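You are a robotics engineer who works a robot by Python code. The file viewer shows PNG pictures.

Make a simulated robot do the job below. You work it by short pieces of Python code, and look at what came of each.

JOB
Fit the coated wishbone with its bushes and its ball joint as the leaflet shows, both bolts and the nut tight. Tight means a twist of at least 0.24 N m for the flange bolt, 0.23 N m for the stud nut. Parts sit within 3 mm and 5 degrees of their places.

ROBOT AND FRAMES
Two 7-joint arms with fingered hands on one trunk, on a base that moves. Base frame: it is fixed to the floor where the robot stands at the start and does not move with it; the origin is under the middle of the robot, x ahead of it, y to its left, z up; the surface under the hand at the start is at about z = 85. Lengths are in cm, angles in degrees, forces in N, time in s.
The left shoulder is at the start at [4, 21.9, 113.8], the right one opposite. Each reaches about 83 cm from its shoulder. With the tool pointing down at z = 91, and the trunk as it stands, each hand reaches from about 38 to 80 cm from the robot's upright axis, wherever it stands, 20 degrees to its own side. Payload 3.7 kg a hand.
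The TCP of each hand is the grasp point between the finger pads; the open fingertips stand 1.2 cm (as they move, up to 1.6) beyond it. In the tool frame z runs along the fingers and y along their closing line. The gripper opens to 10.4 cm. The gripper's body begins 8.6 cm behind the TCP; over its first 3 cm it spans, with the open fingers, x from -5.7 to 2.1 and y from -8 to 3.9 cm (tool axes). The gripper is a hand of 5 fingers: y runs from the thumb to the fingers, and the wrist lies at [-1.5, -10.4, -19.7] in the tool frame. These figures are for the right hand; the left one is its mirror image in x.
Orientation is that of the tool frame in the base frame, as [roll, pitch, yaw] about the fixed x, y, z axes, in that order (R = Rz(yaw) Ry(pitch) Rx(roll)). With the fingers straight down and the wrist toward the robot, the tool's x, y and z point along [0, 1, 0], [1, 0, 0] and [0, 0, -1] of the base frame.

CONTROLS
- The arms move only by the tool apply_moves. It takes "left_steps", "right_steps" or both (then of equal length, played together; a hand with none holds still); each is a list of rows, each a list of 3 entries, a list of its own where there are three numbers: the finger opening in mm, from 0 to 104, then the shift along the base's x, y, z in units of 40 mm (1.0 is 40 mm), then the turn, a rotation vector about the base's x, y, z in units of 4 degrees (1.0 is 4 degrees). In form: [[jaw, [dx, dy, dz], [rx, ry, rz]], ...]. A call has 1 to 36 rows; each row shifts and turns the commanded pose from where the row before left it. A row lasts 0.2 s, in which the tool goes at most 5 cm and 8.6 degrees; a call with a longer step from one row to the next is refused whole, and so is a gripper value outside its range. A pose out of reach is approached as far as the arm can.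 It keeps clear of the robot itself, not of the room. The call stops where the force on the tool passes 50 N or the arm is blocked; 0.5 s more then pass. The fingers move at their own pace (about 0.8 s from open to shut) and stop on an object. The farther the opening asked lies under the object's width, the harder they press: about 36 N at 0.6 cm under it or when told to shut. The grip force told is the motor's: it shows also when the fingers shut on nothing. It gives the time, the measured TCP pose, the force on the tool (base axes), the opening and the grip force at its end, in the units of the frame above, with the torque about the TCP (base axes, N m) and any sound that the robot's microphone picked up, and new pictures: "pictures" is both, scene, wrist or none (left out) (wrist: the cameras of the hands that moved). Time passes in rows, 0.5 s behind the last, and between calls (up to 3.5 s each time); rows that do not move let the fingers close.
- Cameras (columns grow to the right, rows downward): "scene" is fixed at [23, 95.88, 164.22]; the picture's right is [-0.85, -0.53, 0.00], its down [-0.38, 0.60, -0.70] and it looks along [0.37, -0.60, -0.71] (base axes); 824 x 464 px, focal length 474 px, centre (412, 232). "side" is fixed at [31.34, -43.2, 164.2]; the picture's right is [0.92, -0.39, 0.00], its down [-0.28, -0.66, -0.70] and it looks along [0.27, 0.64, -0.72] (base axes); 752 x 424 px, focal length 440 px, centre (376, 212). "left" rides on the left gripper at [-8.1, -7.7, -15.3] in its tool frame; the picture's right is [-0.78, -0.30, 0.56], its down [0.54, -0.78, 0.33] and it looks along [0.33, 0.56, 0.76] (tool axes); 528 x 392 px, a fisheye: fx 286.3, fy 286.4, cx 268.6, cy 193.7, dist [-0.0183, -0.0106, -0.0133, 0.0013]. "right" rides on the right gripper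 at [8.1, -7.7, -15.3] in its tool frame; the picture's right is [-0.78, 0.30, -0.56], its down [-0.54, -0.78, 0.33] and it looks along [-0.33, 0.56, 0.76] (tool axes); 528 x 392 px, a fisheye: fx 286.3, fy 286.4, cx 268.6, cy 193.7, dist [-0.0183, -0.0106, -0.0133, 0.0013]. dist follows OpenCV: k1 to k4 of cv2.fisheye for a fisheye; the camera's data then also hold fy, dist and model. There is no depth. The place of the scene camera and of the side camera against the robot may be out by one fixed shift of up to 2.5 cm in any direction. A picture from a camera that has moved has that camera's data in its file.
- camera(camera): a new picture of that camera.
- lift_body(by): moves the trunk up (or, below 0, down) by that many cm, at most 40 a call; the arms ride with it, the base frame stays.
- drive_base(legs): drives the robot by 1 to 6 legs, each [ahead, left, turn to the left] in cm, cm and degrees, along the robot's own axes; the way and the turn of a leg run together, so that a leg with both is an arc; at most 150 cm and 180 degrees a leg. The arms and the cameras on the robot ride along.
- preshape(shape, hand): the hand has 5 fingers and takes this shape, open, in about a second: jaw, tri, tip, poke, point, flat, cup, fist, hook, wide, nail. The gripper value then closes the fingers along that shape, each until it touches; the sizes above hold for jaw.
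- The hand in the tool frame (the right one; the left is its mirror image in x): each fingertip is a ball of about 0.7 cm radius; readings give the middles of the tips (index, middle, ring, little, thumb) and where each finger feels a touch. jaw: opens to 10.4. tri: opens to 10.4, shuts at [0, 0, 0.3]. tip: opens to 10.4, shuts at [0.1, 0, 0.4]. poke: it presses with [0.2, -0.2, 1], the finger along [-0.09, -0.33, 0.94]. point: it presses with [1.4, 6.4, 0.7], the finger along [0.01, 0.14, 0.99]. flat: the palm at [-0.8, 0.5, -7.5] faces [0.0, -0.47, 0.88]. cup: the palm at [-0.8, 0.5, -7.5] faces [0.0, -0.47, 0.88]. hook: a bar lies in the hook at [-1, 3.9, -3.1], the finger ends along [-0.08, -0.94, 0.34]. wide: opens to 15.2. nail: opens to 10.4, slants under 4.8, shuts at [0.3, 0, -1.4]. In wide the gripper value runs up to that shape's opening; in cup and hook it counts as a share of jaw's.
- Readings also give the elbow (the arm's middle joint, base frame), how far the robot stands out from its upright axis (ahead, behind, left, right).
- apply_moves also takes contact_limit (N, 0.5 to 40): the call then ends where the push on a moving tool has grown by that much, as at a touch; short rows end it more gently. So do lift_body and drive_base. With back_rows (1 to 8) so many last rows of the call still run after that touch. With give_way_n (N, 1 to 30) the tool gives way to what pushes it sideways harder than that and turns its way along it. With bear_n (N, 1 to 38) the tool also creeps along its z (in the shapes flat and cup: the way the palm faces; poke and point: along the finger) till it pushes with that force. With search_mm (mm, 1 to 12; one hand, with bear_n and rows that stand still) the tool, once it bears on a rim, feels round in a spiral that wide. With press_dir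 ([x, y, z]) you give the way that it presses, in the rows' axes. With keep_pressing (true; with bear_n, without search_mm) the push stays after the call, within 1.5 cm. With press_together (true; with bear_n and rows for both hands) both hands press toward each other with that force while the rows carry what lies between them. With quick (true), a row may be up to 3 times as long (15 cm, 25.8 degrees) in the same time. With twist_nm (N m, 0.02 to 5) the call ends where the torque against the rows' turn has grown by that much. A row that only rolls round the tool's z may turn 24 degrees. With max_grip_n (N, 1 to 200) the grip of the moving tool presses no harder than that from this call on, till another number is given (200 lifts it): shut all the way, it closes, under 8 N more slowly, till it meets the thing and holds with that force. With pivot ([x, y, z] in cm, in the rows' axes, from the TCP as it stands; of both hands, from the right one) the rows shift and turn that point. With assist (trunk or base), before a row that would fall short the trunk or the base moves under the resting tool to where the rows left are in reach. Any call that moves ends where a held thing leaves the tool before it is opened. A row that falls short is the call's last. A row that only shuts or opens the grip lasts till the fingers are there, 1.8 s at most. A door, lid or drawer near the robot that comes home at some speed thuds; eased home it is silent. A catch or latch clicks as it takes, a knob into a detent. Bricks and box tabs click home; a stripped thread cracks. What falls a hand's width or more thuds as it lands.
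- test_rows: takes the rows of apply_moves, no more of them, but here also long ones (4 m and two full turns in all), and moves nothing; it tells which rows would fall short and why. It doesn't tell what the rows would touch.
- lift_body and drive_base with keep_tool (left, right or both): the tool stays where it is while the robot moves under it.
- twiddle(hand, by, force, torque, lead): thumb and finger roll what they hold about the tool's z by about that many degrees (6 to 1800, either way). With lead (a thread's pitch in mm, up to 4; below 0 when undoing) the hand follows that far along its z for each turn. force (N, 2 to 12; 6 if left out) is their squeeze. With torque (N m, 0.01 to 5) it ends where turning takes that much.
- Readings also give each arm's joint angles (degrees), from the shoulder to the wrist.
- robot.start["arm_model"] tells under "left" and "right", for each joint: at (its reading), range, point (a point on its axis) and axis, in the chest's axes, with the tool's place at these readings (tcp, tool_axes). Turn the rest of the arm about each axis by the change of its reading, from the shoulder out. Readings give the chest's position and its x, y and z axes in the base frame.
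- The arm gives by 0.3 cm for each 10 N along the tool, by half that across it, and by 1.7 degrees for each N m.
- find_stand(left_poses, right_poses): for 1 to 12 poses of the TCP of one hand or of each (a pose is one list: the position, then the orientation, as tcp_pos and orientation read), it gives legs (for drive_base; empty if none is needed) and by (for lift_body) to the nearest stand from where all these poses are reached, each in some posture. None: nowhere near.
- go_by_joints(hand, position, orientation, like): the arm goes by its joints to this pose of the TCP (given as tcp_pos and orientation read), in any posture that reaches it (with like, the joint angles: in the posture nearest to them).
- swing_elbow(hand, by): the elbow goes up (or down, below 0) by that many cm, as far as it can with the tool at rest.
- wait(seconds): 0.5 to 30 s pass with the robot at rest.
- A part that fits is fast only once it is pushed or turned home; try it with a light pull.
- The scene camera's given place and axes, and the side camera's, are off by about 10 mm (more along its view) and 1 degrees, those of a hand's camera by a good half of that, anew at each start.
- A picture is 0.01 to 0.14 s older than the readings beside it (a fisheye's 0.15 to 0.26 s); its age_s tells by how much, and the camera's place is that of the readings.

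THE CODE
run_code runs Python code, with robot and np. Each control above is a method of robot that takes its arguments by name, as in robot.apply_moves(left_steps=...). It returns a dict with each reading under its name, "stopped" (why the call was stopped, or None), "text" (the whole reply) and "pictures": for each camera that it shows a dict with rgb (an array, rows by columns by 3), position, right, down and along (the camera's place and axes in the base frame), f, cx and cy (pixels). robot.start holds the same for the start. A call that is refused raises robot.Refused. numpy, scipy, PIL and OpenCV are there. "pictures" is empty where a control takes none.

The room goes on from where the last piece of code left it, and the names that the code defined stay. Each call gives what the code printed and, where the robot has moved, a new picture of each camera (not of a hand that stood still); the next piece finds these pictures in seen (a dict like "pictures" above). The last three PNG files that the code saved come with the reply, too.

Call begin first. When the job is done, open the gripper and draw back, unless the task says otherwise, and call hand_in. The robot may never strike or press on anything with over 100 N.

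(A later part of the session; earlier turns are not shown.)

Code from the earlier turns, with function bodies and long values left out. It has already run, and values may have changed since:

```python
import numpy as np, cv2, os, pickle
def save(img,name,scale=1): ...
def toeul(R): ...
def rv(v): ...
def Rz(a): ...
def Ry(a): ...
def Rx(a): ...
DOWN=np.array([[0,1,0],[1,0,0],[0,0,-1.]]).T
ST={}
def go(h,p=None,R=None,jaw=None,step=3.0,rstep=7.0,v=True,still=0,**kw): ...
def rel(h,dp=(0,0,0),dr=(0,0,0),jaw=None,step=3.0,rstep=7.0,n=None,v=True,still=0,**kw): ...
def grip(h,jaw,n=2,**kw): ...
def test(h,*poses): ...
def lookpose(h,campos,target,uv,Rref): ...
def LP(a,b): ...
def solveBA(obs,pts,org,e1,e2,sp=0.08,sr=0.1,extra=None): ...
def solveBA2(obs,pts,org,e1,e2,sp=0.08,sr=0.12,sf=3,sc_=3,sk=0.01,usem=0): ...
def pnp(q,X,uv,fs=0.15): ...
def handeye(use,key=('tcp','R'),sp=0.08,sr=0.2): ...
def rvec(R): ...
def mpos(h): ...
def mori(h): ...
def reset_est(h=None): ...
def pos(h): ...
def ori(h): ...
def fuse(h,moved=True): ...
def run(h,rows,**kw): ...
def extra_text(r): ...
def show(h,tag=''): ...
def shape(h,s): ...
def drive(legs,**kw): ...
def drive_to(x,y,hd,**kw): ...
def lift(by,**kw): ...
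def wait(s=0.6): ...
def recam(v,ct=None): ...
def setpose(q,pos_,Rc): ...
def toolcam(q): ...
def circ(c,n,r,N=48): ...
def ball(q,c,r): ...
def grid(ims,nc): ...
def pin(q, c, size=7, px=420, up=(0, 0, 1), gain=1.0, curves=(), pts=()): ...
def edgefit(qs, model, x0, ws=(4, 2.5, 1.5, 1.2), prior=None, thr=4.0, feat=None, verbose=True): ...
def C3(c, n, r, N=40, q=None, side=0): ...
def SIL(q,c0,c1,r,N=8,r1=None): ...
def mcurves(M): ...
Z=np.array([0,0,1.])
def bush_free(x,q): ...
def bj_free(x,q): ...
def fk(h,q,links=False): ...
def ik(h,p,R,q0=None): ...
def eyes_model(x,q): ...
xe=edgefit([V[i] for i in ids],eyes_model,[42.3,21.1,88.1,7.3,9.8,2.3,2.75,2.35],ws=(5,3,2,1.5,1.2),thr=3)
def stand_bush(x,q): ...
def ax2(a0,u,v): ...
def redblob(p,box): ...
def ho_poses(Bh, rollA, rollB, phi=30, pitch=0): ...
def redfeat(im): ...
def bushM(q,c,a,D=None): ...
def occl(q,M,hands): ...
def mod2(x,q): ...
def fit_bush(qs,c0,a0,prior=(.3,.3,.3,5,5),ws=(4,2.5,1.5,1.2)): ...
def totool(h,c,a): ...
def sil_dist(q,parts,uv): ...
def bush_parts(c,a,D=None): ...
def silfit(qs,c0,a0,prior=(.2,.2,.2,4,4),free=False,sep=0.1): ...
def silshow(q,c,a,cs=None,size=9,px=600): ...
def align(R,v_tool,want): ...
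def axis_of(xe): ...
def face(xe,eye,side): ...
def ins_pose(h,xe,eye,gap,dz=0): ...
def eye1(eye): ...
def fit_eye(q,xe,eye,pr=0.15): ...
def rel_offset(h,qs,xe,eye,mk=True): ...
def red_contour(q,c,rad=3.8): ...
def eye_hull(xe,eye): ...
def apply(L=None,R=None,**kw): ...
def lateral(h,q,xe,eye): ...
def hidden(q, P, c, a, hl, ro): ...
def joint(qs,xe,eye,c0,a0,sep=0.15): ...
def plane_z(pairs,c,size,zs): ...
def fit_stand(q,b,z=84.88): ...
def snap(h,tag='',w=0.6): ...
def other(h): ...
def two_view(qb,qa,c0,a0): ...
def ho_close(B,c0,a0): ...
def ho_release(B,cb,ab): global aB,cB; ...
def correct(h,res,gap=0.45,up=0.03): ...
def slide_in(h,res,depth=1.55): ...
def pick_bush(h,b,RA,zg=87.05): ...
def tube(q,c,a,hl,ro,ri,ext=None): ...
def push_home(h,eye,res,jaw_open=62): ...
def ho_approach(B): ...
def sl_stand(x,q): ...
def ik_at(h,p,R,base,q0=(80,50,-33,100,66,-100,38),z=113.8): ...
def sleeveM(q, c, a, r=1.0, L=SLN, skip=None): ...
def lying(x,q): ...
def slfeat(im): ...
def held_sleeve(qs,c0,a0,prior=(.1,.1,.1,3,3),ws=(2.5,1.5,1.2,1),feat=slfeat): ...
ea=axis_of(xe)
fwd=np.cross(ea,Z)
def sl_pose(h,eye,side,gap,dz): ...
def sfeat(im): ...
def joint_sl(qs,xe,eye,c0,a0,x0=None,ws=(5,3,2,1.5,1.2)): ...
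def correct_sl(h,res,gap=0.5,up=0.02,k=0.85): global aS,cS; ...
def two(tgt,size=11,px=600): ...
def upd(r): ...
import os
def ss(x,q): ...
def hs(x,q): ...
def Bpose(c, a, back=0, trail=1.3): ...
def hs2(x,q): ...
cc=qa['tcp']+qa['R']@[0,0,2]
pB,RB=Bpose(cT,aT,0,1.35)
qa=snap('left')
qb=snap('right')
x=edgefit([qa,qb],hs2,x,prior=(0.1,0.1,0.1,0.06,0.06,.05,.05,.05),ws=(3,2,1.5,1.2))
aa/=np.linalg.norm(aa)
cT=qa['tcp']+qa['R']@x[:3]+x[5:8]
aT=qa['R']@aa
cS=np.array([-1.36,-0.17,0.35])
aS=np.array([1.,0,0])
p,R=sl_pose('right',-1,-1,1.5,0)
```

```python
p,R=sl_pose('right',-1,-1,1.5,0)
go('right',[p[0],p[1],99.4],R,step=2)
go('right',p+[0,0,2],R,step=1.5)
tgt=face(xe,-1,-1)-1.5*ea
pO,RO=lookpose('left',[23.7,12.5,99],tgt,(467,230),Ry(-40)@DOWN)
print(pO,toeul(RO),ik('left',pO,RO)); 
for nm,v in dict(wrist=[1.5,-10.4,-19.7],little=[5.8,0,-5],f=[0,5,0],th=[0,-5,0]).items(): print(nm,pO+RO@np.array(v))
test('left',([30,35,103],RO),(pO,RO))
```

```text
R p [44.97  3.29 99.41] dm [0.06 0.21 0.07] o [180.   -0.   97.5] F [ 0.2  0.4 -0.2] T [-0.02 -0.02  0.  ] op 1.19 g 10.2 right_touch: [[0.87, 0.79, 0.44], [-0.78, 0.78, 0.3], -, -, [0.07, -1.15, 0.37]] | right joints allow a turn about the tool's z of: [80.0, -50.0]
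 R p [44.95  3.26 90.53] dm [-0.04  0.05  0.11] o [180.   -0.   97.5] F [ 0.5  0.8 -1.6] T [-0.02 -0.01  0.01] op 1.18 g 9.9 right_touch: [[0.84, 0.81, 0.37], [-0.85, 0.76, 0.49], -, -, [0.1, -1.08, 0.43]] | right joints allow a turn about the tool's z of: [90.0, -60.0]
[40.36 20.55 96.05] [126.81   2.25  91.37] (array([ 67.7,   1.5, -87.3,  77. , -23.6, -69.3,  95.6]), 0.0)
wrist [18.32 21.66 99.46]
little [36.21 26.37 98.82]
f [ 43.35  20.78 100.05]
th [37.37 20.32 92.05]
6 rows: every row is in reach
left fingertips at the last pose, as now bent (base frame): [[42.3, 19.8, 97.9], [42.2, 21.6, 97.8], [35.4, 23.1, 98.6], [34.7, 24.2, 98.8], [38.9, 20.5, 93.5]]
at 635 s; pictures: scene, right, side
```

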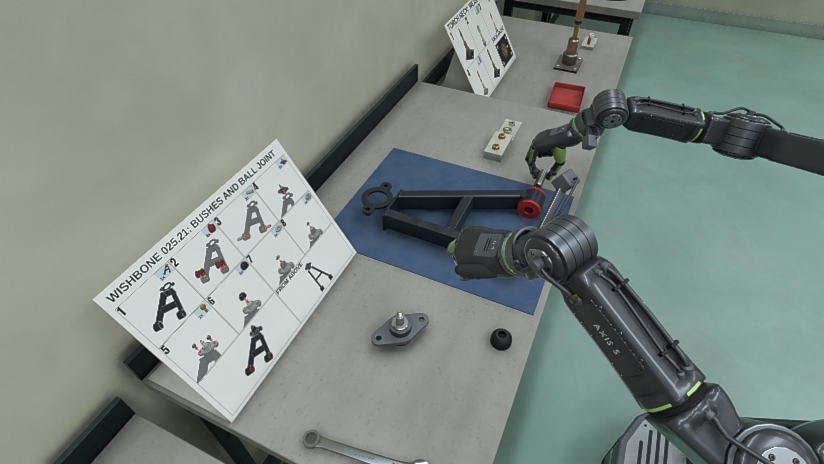

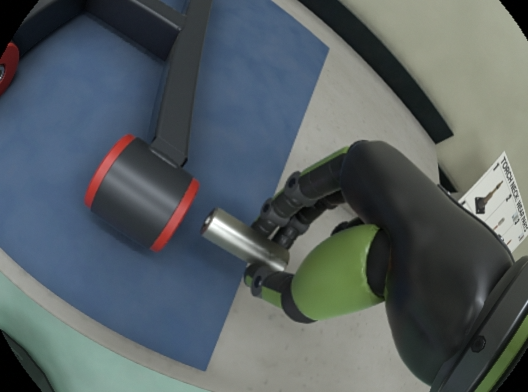

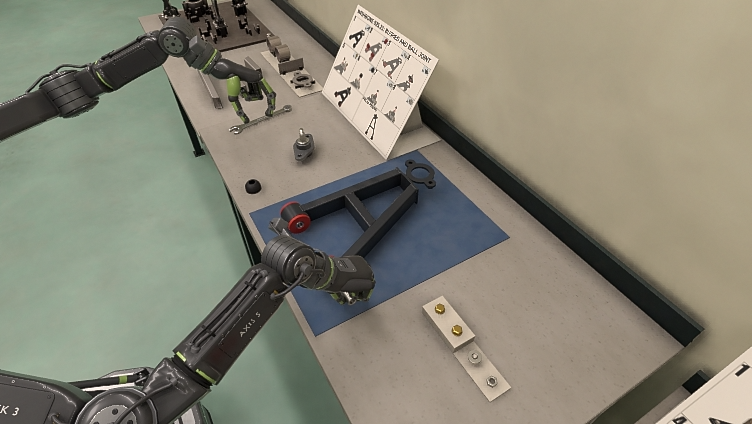

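```python
shape('left','tip'); grip('left',0,n=2,max_grip_n=3,v=False)
go('left',[38,32,104],RO,step=3)
go('left',pO+[0,0,5],RO,step=2.5)
go('left',pO+[0,0,0.5],RO,step=1.5,contact_limit=4)
go('right',p+[0,0,0.2],R,step=1,contact_limit=3,max_grip_n=10)
qo=snap('right'); qv=snap('left')
res=joint_sl([qo,qv],xe,-1,cS,aS)
```

```text
left tip 9.16 [[-0.07, 5.78, 0.17], [0.91, -0.43, -4.37], [2.53, -0.72, -5.6], [3.59, -0.85, -6.27], [0.02, -5.87, 0.21]] None
 L p [ 38.02  31.98 103.98] dm [ 0.12 -0.1  -0.09] o [126.8   2.2  91.3] F [-0.3  0.3  0.5] T [ 0.01 -0.01  0.02] op 0.0 g 2.9 right_touch: [[0.81, 0.73, 0.42], [-0.9, 0.76, 0.45], -, -, [0.02, -1.19, 0.37]] | left joints allow a turn about the tool's z of: [240.0, -120.0]
 L p [ 40.35  20.58 101.06] dm [-0.05  0.15  0.07] o [126.8   2.2  91.4] F [0.6 0.  0.4] T [ 0.01 -0.01 -0.02] op 0.0 g 3.0 right_touch: [[0.9, 0.68, 0.4], [-0.9, 0.83, 0.5], -, -, [0.09, -1.3, 0.35]] | left joints allow a turn about the tool's z of: [100.0, -50.0]
 L p [40.35 20.55 96.53] dm [-0.02 -0.01 -0.11] o [126.8   2.2  91.4] F [-1.   0.1 -1. ] T [-0.03  0.    0.02] op 0.0 g 3.3 right_touch: [[0.86, 0.71, 0.41], [-0.92, 0.81, 0.42], -, -, [-0.03, -1.15, 0.41]] | left joints allow a turn about the tool's z of: [160.0, -50.0]
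 R p [44.94  3.24 88.72] dm [-0.06 -0.05  0.04] o [180.   -0.   97.5] F [ 0.1 -0.6 -1.4] T [-0.01  0.07 -0.02] op 1.11 g 10.3 right_touch: [[0.84, 0.72, 0.36], [-0.92, 0.77, 0.42], -, -, [-0.03, -1.15, 0.4]] | right joints allow a turn about the tool's z of: [80.0, -60.0]
eye dev [-0.1   0.05  0.16 -0.23] view shift [-1.05  0.07  0.31] 
 back fw/along/up [-46.09   8.78 -87.99] front [-40.53   9.49 -87.99] axis err fw/up [56.83  0.  ]
at 650 s; pictures: scene, right, left, side, a.png
```

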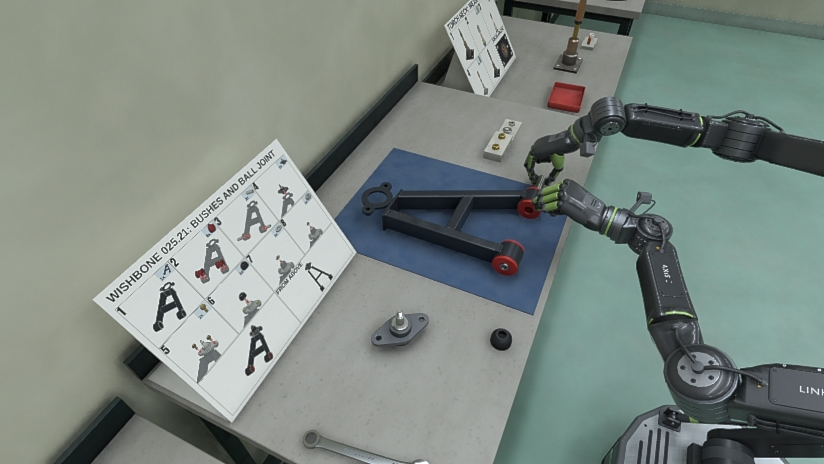

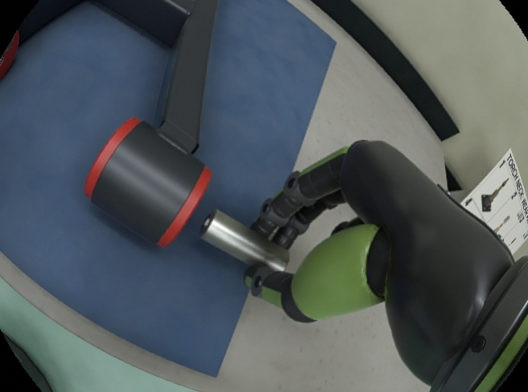

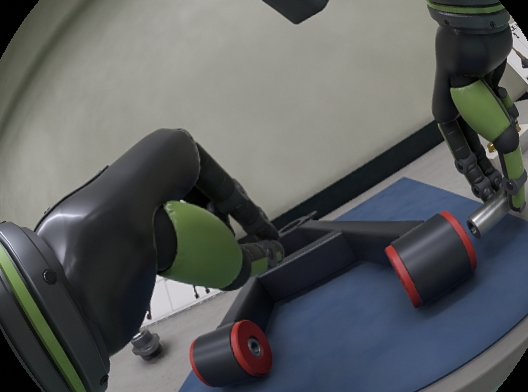

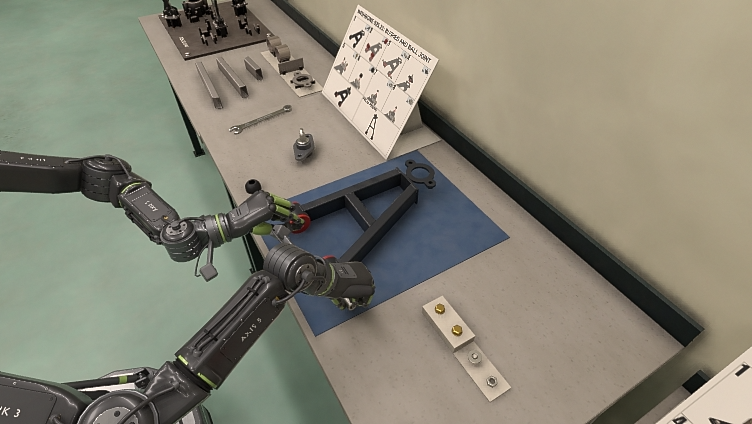

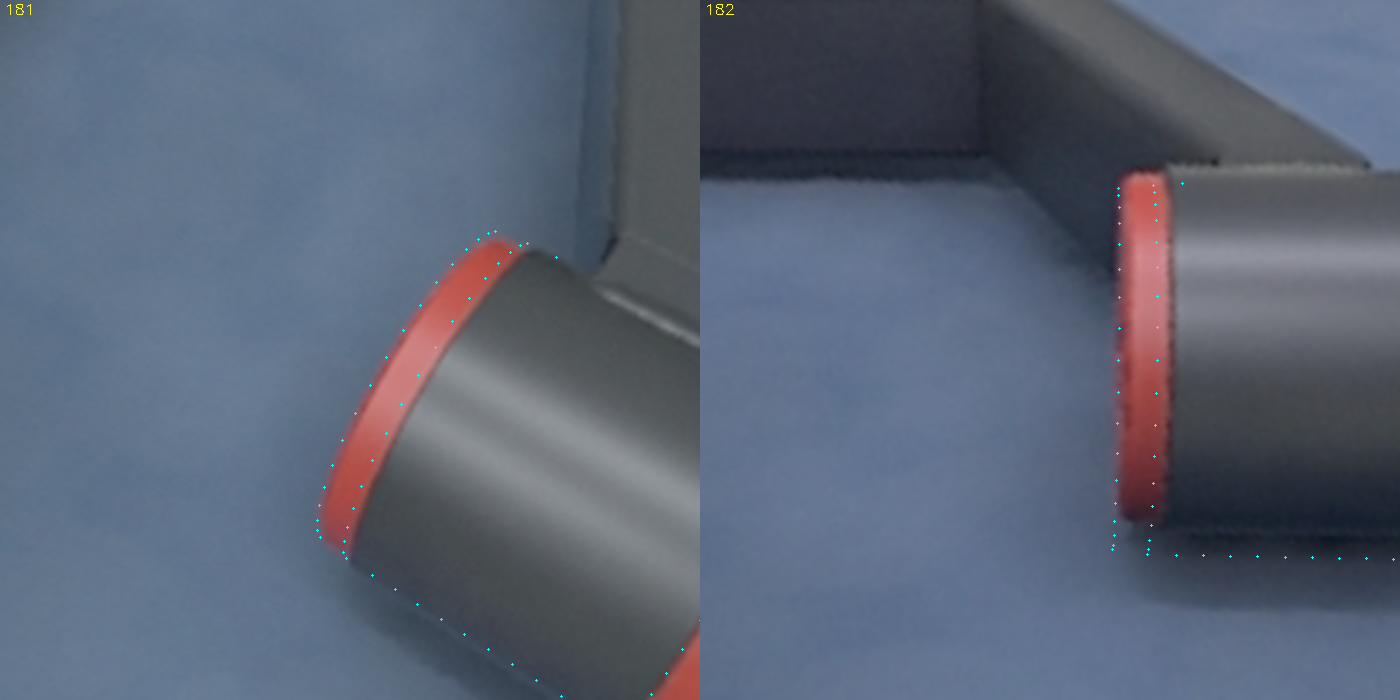

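```python
def eyeM(q,e,a):
    M=[SIL(q,e-2.23*a,e+2.23*a,2.76,N=8)]
    for s in(1,-1):
        vis=s*((q['position']-(e+s*2.73*a))@a)>0
        M.append(C3(e+s*2.70*a,a,2.68,40,q,0 if vis else 1))
        M.append(C3(e+s*2.23*a,a,2.72,40,q,1))
    return M
eR=xe[:3]-9.53*ea
def jfit(qs,e0,c0,a0,x0=None,ws=(4,2.5,1.5,1.2),show_=True):
    def parts(x,q):
        o=x[3:6] if q is not qs[0] else np.zeros(3)
        a=rv(x[9]*fwd+x[10]*Z)@a0
        return e0+x[:3]+o,c0+x[6:9]+o,a
    mE=lambda x,q: eyeM(q,parts(x,q)[0],ea)
    def mS(x,q):
        e,c,a=parts(x,q); M=sleeveM(q,c,a,1.0,5.6); out=[]
        for m in M:
            vis=m[2]&(((m[0]-e)@ea)<-2.8)&(((m[0]-c)@a)>2.2)
            out.append((m[0],m[1],vis))
        return out
    x=np.zeros(11) if x0 is None else x0.copy()
    pr=np.array([.2,.2,.15,.3,.3,.3,.15,.1,.15,4,4])
    if x0 is None: x=edgefit(qs,mE,x,ws=(9,6,4,2.5),prior=pr,verbose=False)
    x=edgefit(qs,lambda x,q:mE(x,q)+mS(x,q),x,ws=ws,prior=pr)
    e,c,a=parts(x,qs[0]); f=e-2.73*ea; B=np.array([fwd,ea,Z])
    nose=B@(c+5.6*a-f); tail=B@(c-f); print('nose fw/along/up',nose,'tail',tail,'axis fw/up deg',np.degrees(B@a)[[0,2]])
    if show_: save(grid([pin(q,f-1*ea,12,700,gain=1.3,curves=mcurves(mE(x,q)+mS(x,q))) for q in qs],2),'a.png')
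    return dict(x=x,nose=nose,tail=tail,a=a,c=c,f=f)
res=jfit([qo,qv],eR,pos('right')+ori('right')@cS,ori('right')@aS)
```

```text
fit [-0.07 -0.    0.02 -0.26  0.11  0.34 -0.   -0.11 -0.12 -0.3   1.79] n [96, 128] med 0.32
nose fw/along/up [-0.14 -1.62  0.26] tail [ 0.04 -7.21  0.29] axis fw/up deg [-1.82 -0.27]
at 650 s; pictures: a.png
```

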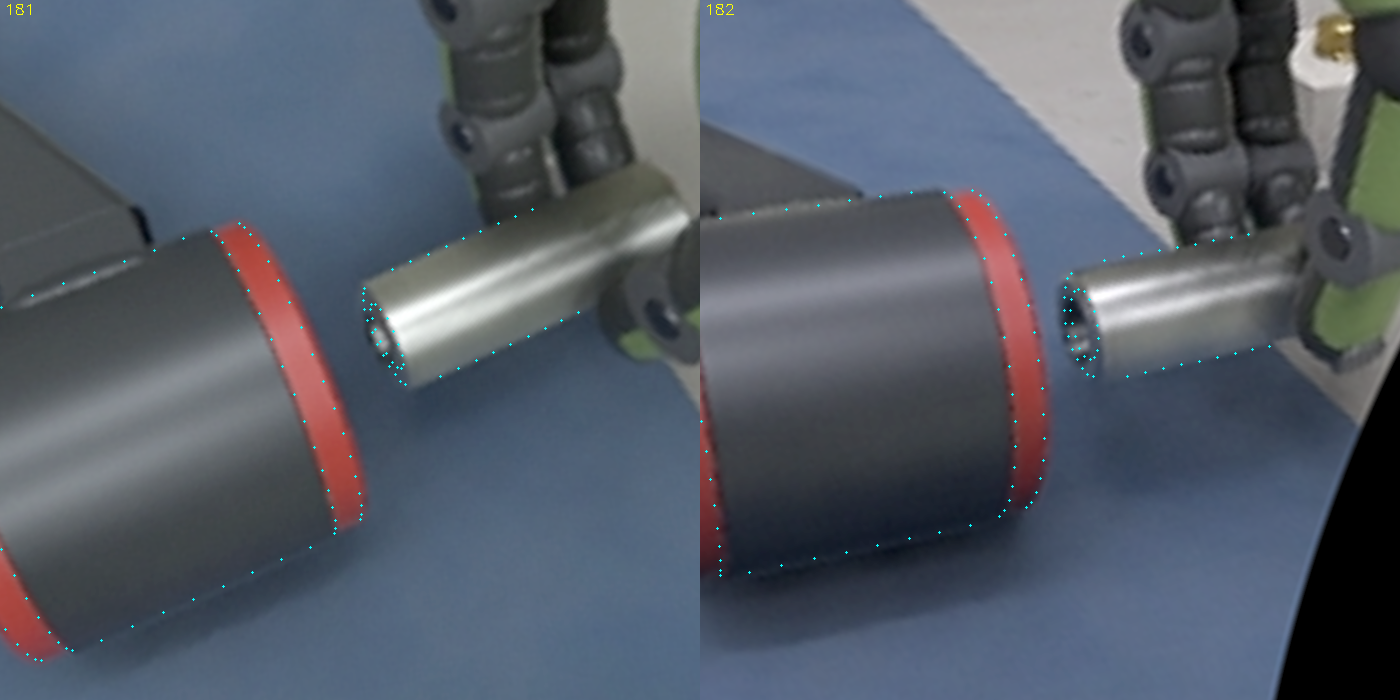

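```python
def corr(h,res,gap,up=0.03,k=0.9):
    rot=np.degrees(np.cross(res['a'],ea))*k
    n=res['nose']; dp=-n[0]*fwd+(-gap-n[1])*ea+(up-n[2])*Z
    nose=res['c']+5.6*res['a']; pv=nose-pos(h)
    cT,aT=totool(h,res['c'],res['a'])
    rel(h,dp,rot,n=3,pivot=list(map(float,pv)))
    return cT,aT
cS,aS=corr('right',res,0.4)
qo=snap('right'); qv=snap('left')
x0=res['x'].copy(); x0[6:]=0
res=jfit([qo,qv],eR,pos('right')+ori('right')@cS,ori('right')@aS,x0=x0)
```

```text
R p [44.8   4.42 88.49] dm [-0.01 -0.05  0.09] o [-180.    -0.3   95.9] F [ 0.   0.5 -0.5] T [ 0.    0.   -0.02] op 1.07 g 10.1 right_touch: [[0.88, 0.69, 0.38], [-0.86, 0.68, 0.44], -, -, [0.13, -1.26, 0.42]] | right joints allow a turn about the tool's z of: [80.0, -60.0]
fit [-0.1  -0.03  0.05 -0.23  0.13  0.31  0.21  0.19 -0.6  11.7   3.89] n [91, 106] med 0.35
nose fw/along/up [-0.12 -0.36  0.56] tail [ 0.27 -5.83 -0.57] axis fw/up deg [-4.01 11.59]
at 652 s; pictures: scene, right, side, a.png
```

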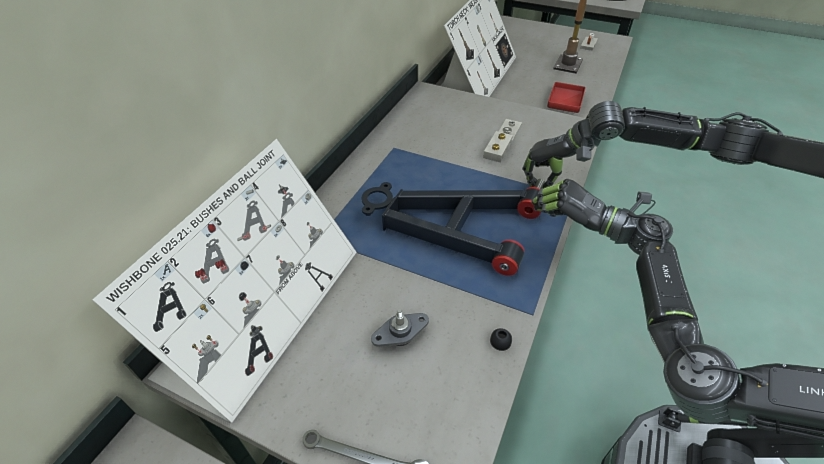

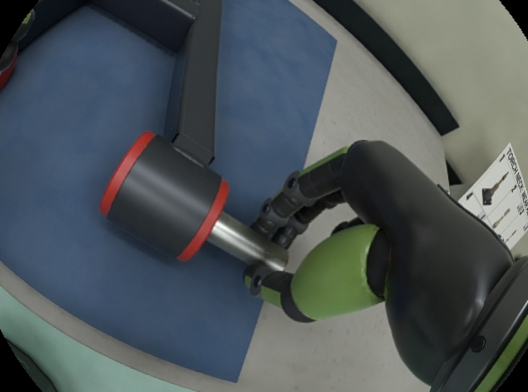

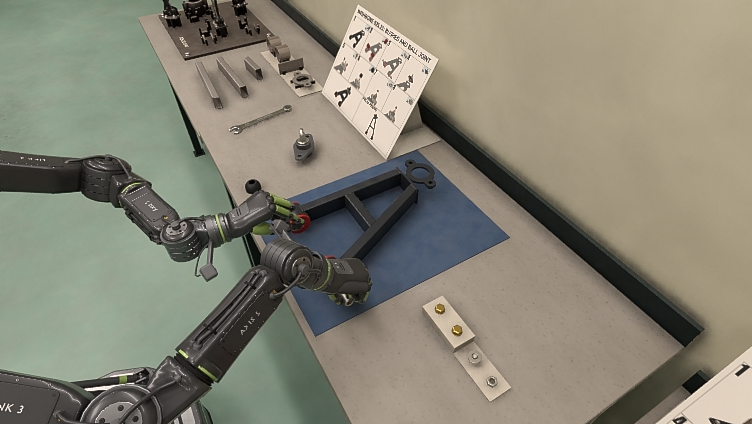

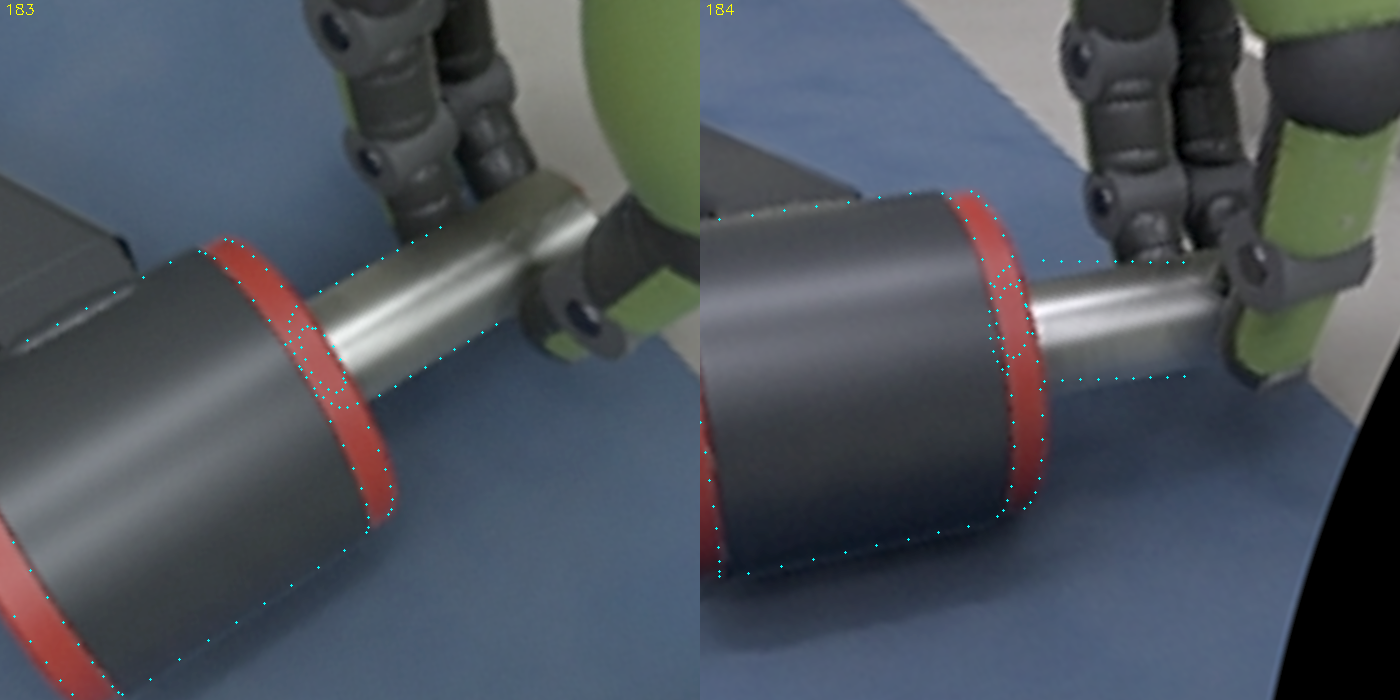

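```python
def jfit(qs,e0,c0,a0,x0=None,ws=(2.5,1.5,1.2),show_=True,rng=(2.4,4.5)):
    def parts(x,q):
        o=x[3:6] if q is not qs[0] else np.zeros(3)
        a=rv(x[9]*fwd+x[10]*Z)@a0
        return e0+x[:3]+o,c0+x[6:9]+o,a
    mE=lambda x,q: eyeM(q,parts(x,q)[0],ea)
    def mS(x,q):
        e,c,a=parts(x,q); return [SIL(q,c+rng[0]*a,c+rng[1]*a,1.0,N=14)]
    x=np.zeros(11) if x0 is None else x0.copy()
    pr=np.array([.2,.2,.15,.3,.3,.3,.1,.03,.1,1.5,1.5])
    x=edgefit(qs,lambda x,q:mE(x,q)+mS(x,q),x,ws=ws,prior=pr,thr=2.5)
    e,c,a=parts(x,qs[0]); f=e-2.73*ea; B=np.array([fwd,ea,Z])
    nose=B@(c+5.6*a-f); tail=B@(c-f); print('nose fw/along/up',nose,'tail',tail,'axis fw/up deg',np.degrees(B@a)[[0,2]])
    if show_: save(grid([pin(q,f-1*ea,10,700,gain=1.3,curves=mcurves(mE(x,q)+mS(x,q))) for q in qs],2),'a.png')
    return dict(x=x,nose=nose,tail=tail,a=a,c=c,f=f)
res=jfit([qo,qv],eR,pos('right')+ori('right')@cS,ori('right')@aS,x0=x0)
```

```text
fit [-0.1  -0.03  0.06 -0.16  0.13  0.29 -0.07 -0.    0.13 -1.58 -1.76] n [96, 118] med 0.23
nose fw/along/up [ 0.12 -0.38 -0.01] tail [-0.03 -5.98  0.14] axis fw/up deg [ 1.61 -1.6 ]
at 652 s; pictures: a.png
```

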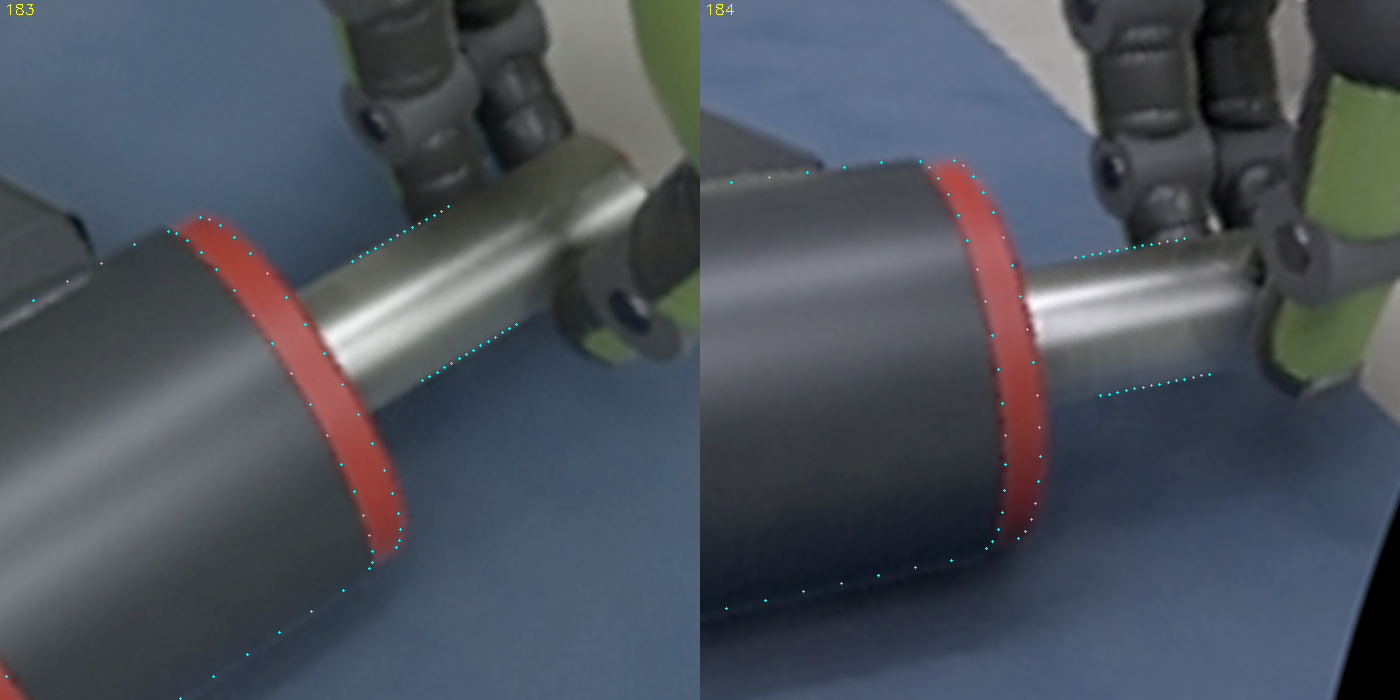

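```python
p_start=pos('right')
rel('right',-0.06*fwd+0.02*Z,n=1,v=False)
r=rel('right',0.9*ea,n=6,contact_limit=2.5,still=2)
if not r['stopped']:
    r=rel('right',1.0*ea,n=6,contact_limit=2.5,still=2)
if not r['stopped']:
    r=rel('right',0.85*ea,n=6,contact_limit=2.5,still=2)
print('advance',(mpos('right')-p_start)@ea)
qo=snap('right'); qv=snap('left')
save(grid([pin(q,res['f']-1*ea,12,600,gain=1.3) for q in (qo,qv)],2),'a.png')
```

```text
R p [44.64  5.3  88.52] dm [ 0.02  0.01 -0.03] o [-179.9   -0.3   95.8] F [ 0.9 -0.6 -1.2] T [-0.01  0.01  0.  ] op 1.07 g 10.2 left_mean force: [-0.28, 0.22, 0.0] | right_mean force: [-0.34, -0.16, -0.93] | right_touch: [[0.87, 0.88, 0.41], [-0.81, 0.67, 0.38], -, -, [-0.03, -1.17, 0.47]] | right joints allow a turn about the tool's z of: [80.0, -60.0]
 R p [44.52  6.3  88.52] dm [0.08 0.04 0.03] o [-179.9   -0.3   95.8] F [ 0.5 -0.7 -1.4] T [ 0.02  0.02 -0.03] op 1.07 g 9.4 left_mean force: [-0.07, -0.04, 0.24] | right_mean force: [0.19, 0.15, -0.91] | right_touch: [[0.9, 0.9, 0.43], [-0.83, 0.83, 0.36], -, -, [0.1, -1.21, 0.43]] | right joints allow a turn about the tool's z of: [80.0, -60.0]
 R p [44.43  7.15 88.51] dm [ 0.06  0.03 -0.08] o [-179.9   -0.3   95.8] F [ 1.1 -0.4 -2.2] T [0.   0.03 0.01] op 1.06 g 9.9 left_mean force: [0.22, 0.06, -0.34] | right_mean force: [0.59, 0.11, -0.78] | right_touch: [[0.97, 0.8, 0.44], [-0.84, 0.74, 0.34], -, -, [0.08, -1.11, 0.41]] | right joints allow a turn about the tool's z of: [80.0, -60.0]
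advance 2.7754772328979564
at 659 s; pictures: scene, right, side, a.png
```

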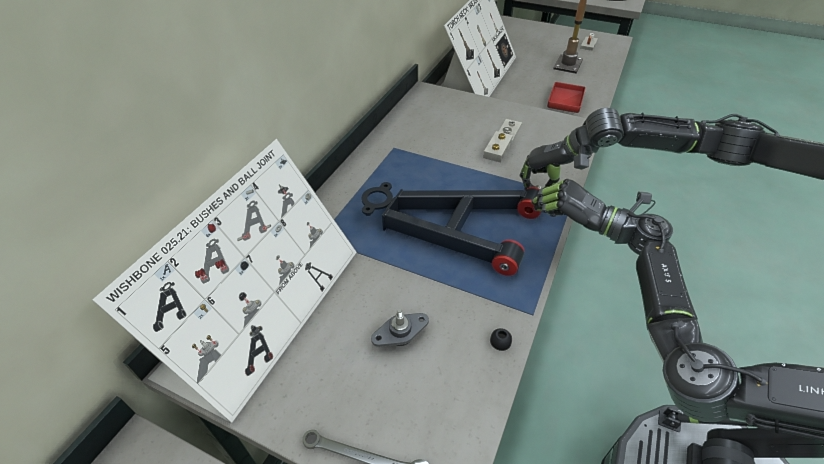

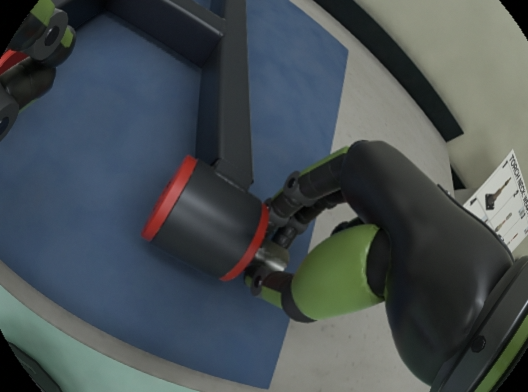

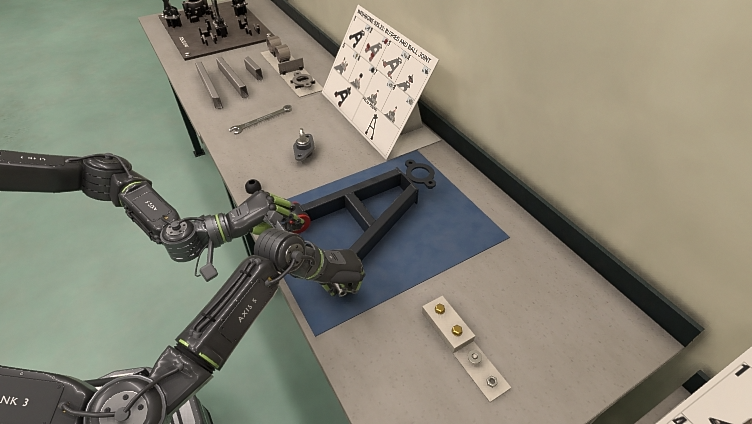

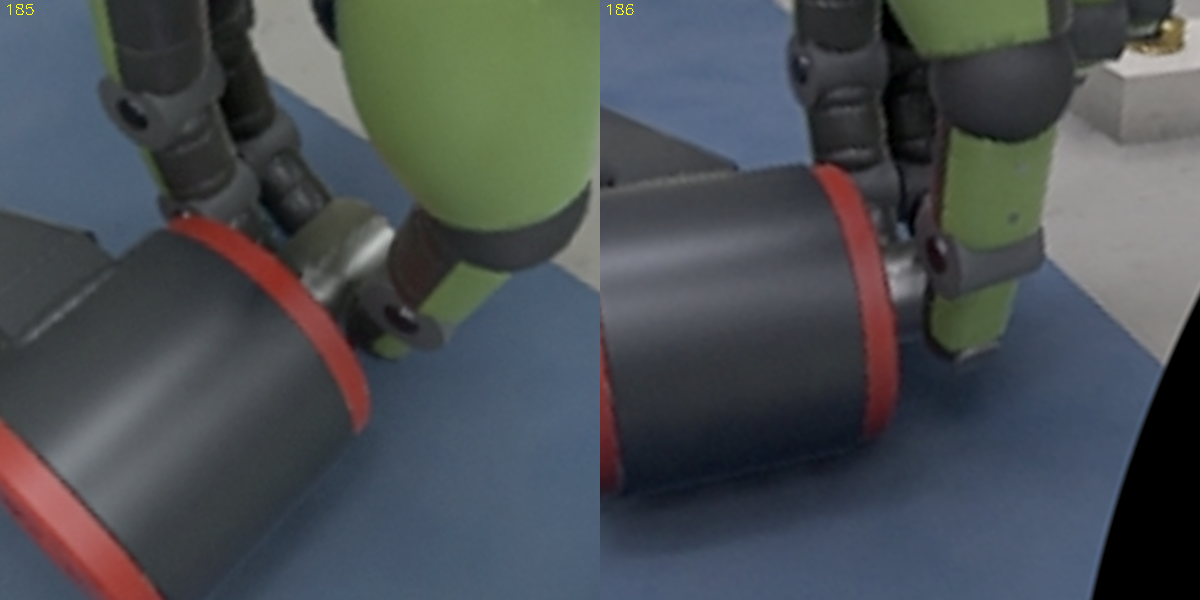

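```python
r=rel('right',0.3*ea,n=3,contact_limit=2.0,still=1)
print('advance',(mpos('right')-p_start)@ea)
grip('right',36,n=3)
rel('right',-3.5*ea,step=1,contact_limit=3)
rel('right',[0,0,5],step=2)
qo=snap('right'); qv=snap('left')
save(grid([pin(q,res['f']-1*ea,12,600,gain=1.3) for q in (qo,qv)],2),'a.png')
```

```text
R p [44.41  7.27 88.51] dm [-0.03 -0.    0.02] o [-179.9   -0.3   95.8] F [-0.3  0.  -0.9] T [-0.01 -0.04 -0.02] op 1.08 g 10.1 right_touch: [[0.9, 0.72, 0.36], [-0.93, 0.82, 0.4], -, -, [0.17, -1.12, 0.37]] | right joints allow a turn about the tool's z of: [80.0, -60.0] | stopped in row 4 (right hand): the force on the tool changed by as much as was asked; the commanded pose now lies on the row's line, as far along as the tool got
advance 2.8790702322518102
 R p [44.41  7.27 88.51] dm [-0.04  0.02  0.03] o [-179.9   -0.3   95.8] F [ 0.3 -0.8  0.6] T [0.02 0.01 0.  ] op 3.71 g 0.1 left_mean force: [-0.07, -0.15, 0.11] | right_mean force: [0.21, -0.41, -0.47] | right joints allow a turn about the tool's z of: [80.0, -60.0]
 R p [44.85  3.8  88.51] dm [-0.07 -0.   -0.01] o [-179.9   -0.4   95.8] F [ 0.2 -0.9 -0.4] T [ 0.02  0.01 -0.02] op 3.71 g 0.0 right joints allow a turn about the tool's z of: [80.0, -60.0]
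 R p [44.83  3.83 93.53] dm [-0.04  0.13  0.1 ] o [-179.9   -0.4   95.8] F [ 0.   0.5 -0.6] T [-0.01  0.   -0.01] op 3.71 g 0.1 right joints allow a turn about the tool's z of: [80.0, -60.0]
at 667 s; pictures: scene, right, side, a.png
```

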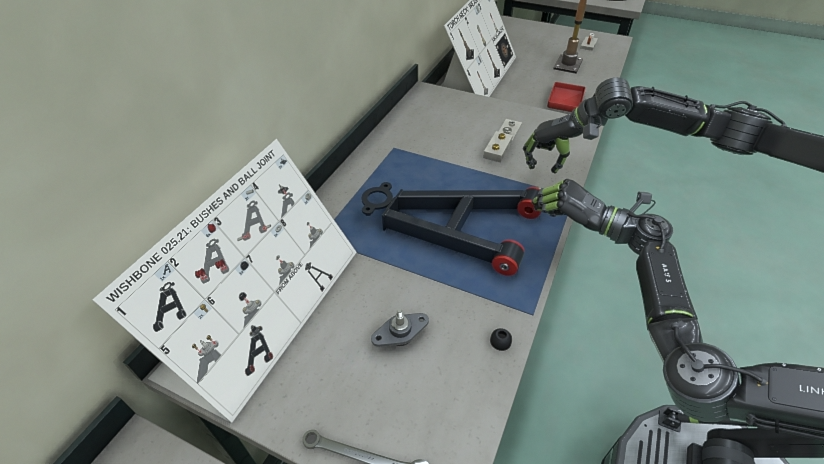

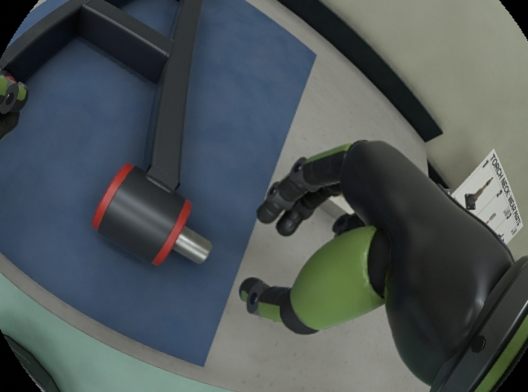

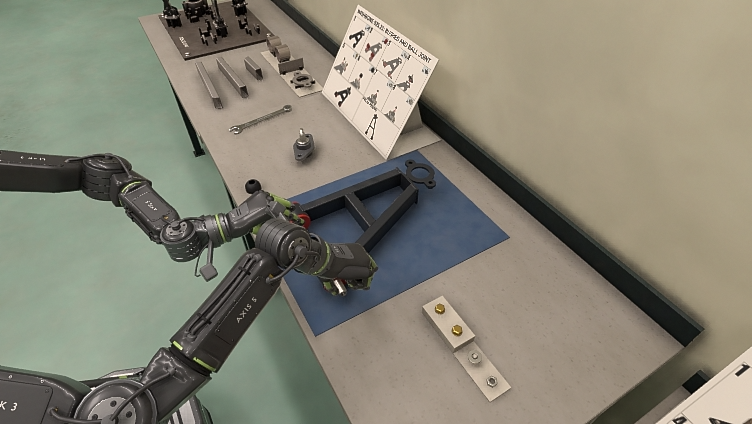

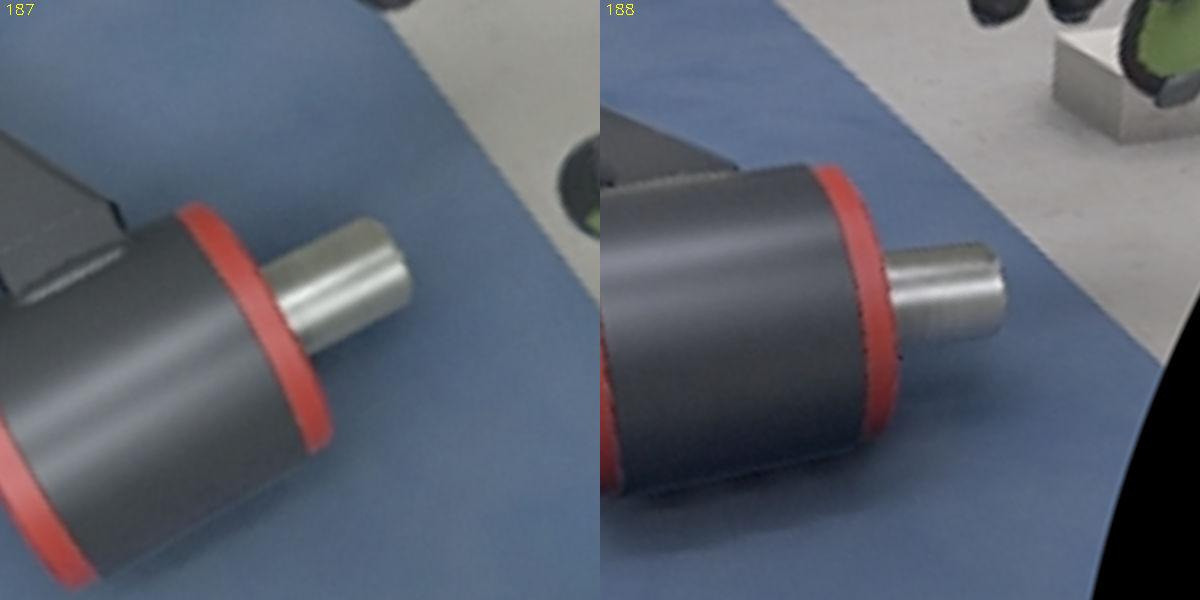

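```python
shape('right','tip'); grip('right',0,n=2,max_grip_n=3,v=False); grip('right',5,n=3); print(ST['right_fingertips'])
fR=res['f']+np.array([0,0,0.17])     # outer face centre of right eye, arm frame
print(fR)
RP=Rz(7.5)@Rx(20)@DOWN
tp=np.array(ST['right_fingertips']); tc=(tp[0]+tp[4])/2; print(tc)
def ppose(d): return fR-(d+0.8)*ea-RP@tc
go('right',ppose(4.2)+[0,0,4],RP,step=2)
go('right',ppose(4.2),RP,step=1.2,contact_limit=3)
r=go('right',ppose(2.0),RP,step=0.25,contact_limit=3,still=2)
if not r['stopped']: r=go('right',ppose(0.35),RP,step=0.2,contact_limit=3,still=2)
qo=snap('right'); qv=snap('left')
save(grid([pin(q,res['f']+1*ea,12,600,gain=1.3) for q in (qo,qv)],2),'a.png')
```

```text
right tip 9.42 [[-0.02, 5.51, 0.4], [-0.92, -0.34, -4.44], [-2.5, -0.69, -5.59], [-3.5, -0.71, -6.22], [-0.05, -5.89, 0.14]] None
 R p [44.83  3.83 93.53] dm [-0.02  0.09  0.11] o [-179.9   -0.4   95.8] F [-0.4 -0.5 -0.5] T [-0.01  0.02  0.02] op 0.02 g 0.0 left_mean force: [0.03, 0.17, 0.28] | right_mean force: [0.33, 0.07, 0.21] | right joints allow a turn about the tool's z of: [80.0, -60.0]
[[0.08, 0.61, 0.46], [-0.93, -0.45, -4.74], [-2.49, -0.71, -5.47], [-3.5, -0.71, -6.22], [0.02, -1.11, 0.29]]
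[43.94  8.87 88.17]
[ 0.05 -0.25  0.38]
 R p [44.86  3.75 92.52] dm [-0.01 -0.11  0.06] o [180.  -20.   97.5] F [-1.  -0.5  0.1] T [0.02 0.01 0.03] op 0.02 g 0.2 right joints allow a turn about the tool's z of: [90.0, -50.0]
 R p [44.86  3.77 88.5 ] dm [-0.04 -0.03 -0.04] o [180.  -20.   97.5] F [0.4 0.2 0. ] T [ 0.04 -0.03 -0.03] op 0.02 g 0.0 right joints allow a turn about the tool's z of: [80.0, -40.0]
 R p [44.58  5.96 88.49] dm [ 0.04  0.02 -0.07] o [180.  -20.   97.5] F [-0.1  0.  -0.2] T [ 0.01  0.01 -0.01] op 0.51 g 0.0 left_mean force: [-0.08, 0.19, 0.14] | right_mean force: [0.0, -0.09, 0.21] | right joints allow a turn about the tool's z of: [90.0, -50.0]
 R p [44.37  7.59 88.48] dm [ 0.03  0.01 -0.11] o [180.  -20.   97.5] F [-0.1 -0.7  1.2] T [-0.01 -0.02  0.02] op 0.38 g 0.1 left_mean force: [-0.23, 0.1, 0.15] | right_mean force: [0.3, -0.31, 0.25] | right joints allow a turn about the tool's z of: [90.0, -50.0]
at 684 s; pictures: scene, right, side, a.png
```

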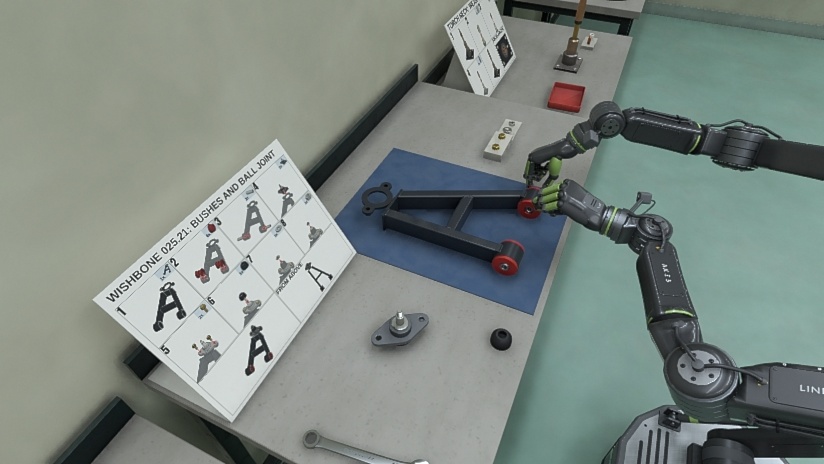

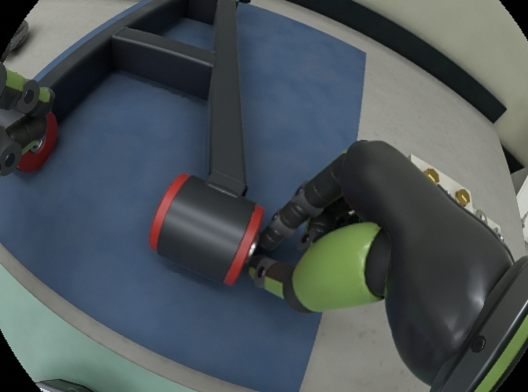

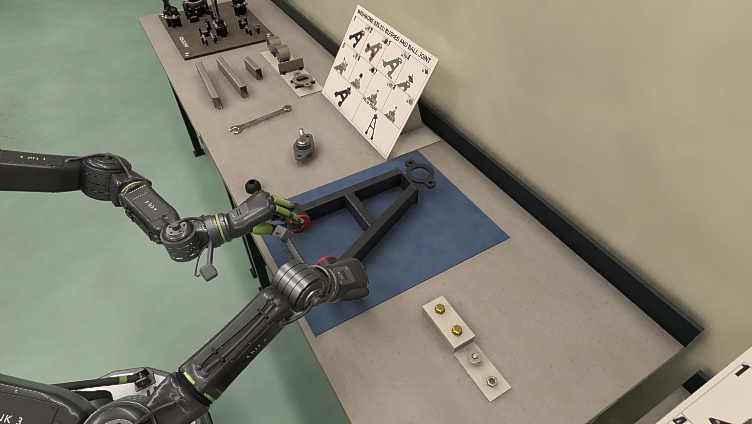

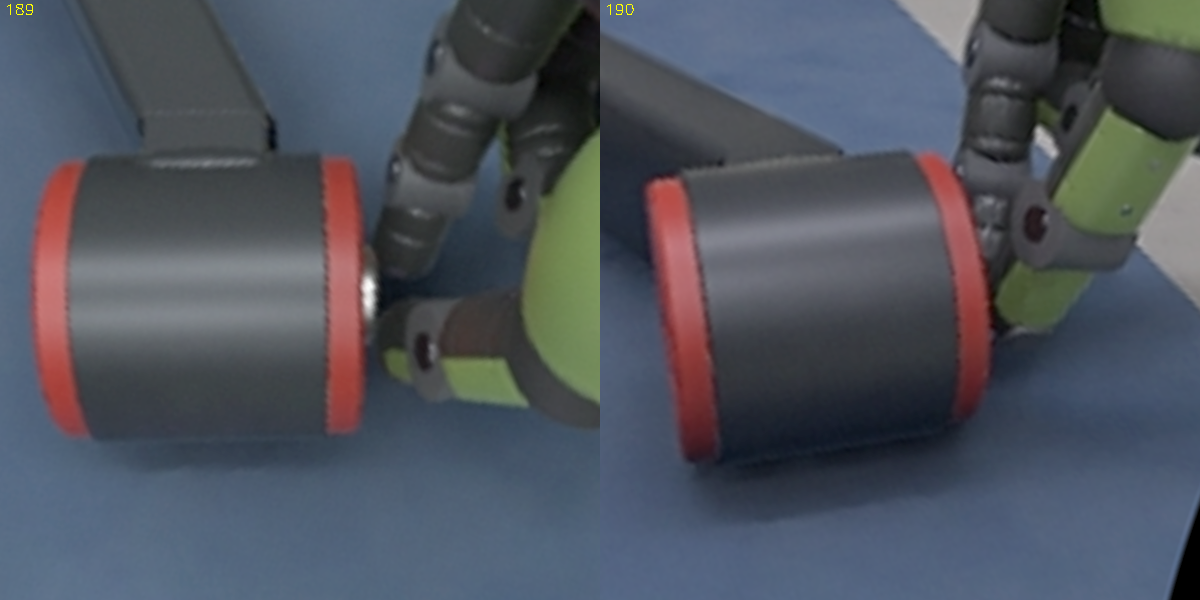

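```python
r=rel('right',0.27*ea,n=4,contact_limit=3,still=2)
qo=snap('right')
rel('right',-2.5*ea,step=1)
go('right',pos('right')+[0,-3,4],Rz(7.5)@Rx(35)@DOWN)
q3=snap('right')
go('left',pos('left')+[0,5,4])
qv=snap('left')
save(grid([pin(qo,res['f']+1*ea,9,500,gain=1.3),pin(q3,res['f'],7,500,gain=1.3),pin(qv,res['f']+5.4*ea,7,500,gain=1.3)],3),'a.png')
```

```text
R p [44.33  7.86 88.47] dm [-0.01 -0.02 -0.05] o [180.  -20.   97.5] F [ 0.7  0.7 -0.4] T [0.01 0.02 0.  ] op 0.38 g 0.1 left_mean force: [0.15, 0.04, -0.13] | right_mean force: [0.03, -0.33, 0.38] | right joints allow a turn about the tool's z of: [90.0, -50.0]
 R p [44.65  5.37 88.47] dm [-0.04 -0.02 -0.03] o [180.  -20.   97.5] F [-0.6  0.3  1. ] T [-0.03  0.    0.01] op 0.38 g 0.1 right joints allow a turn about the tool's z of: [90.0, -50.0]
 R p [44.67  2.36 92.47] dm [ 0.11 -0.04  0.04] o [-180.   -35.    97.5] F [ 0.3  0.  -0.4] T [0.01 0.01 0.  ] op 0.38 g 0.2 right joints allow a turn about the tool's z of: [80.0, -30.0]
 L p [ 40.35  25.56 100.54] dm [-0.02  0.07  0.05] o [126.7   2.2  91.4] F [ 0.3  0.2 -1.2] T [0.02 0.02 0.  ] op 0.0 g 3.1 left joints allow a turn about the tool's z of: [190.0, -80.0]
at 691 s; pictures: scene, right, left, side, a.png
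```

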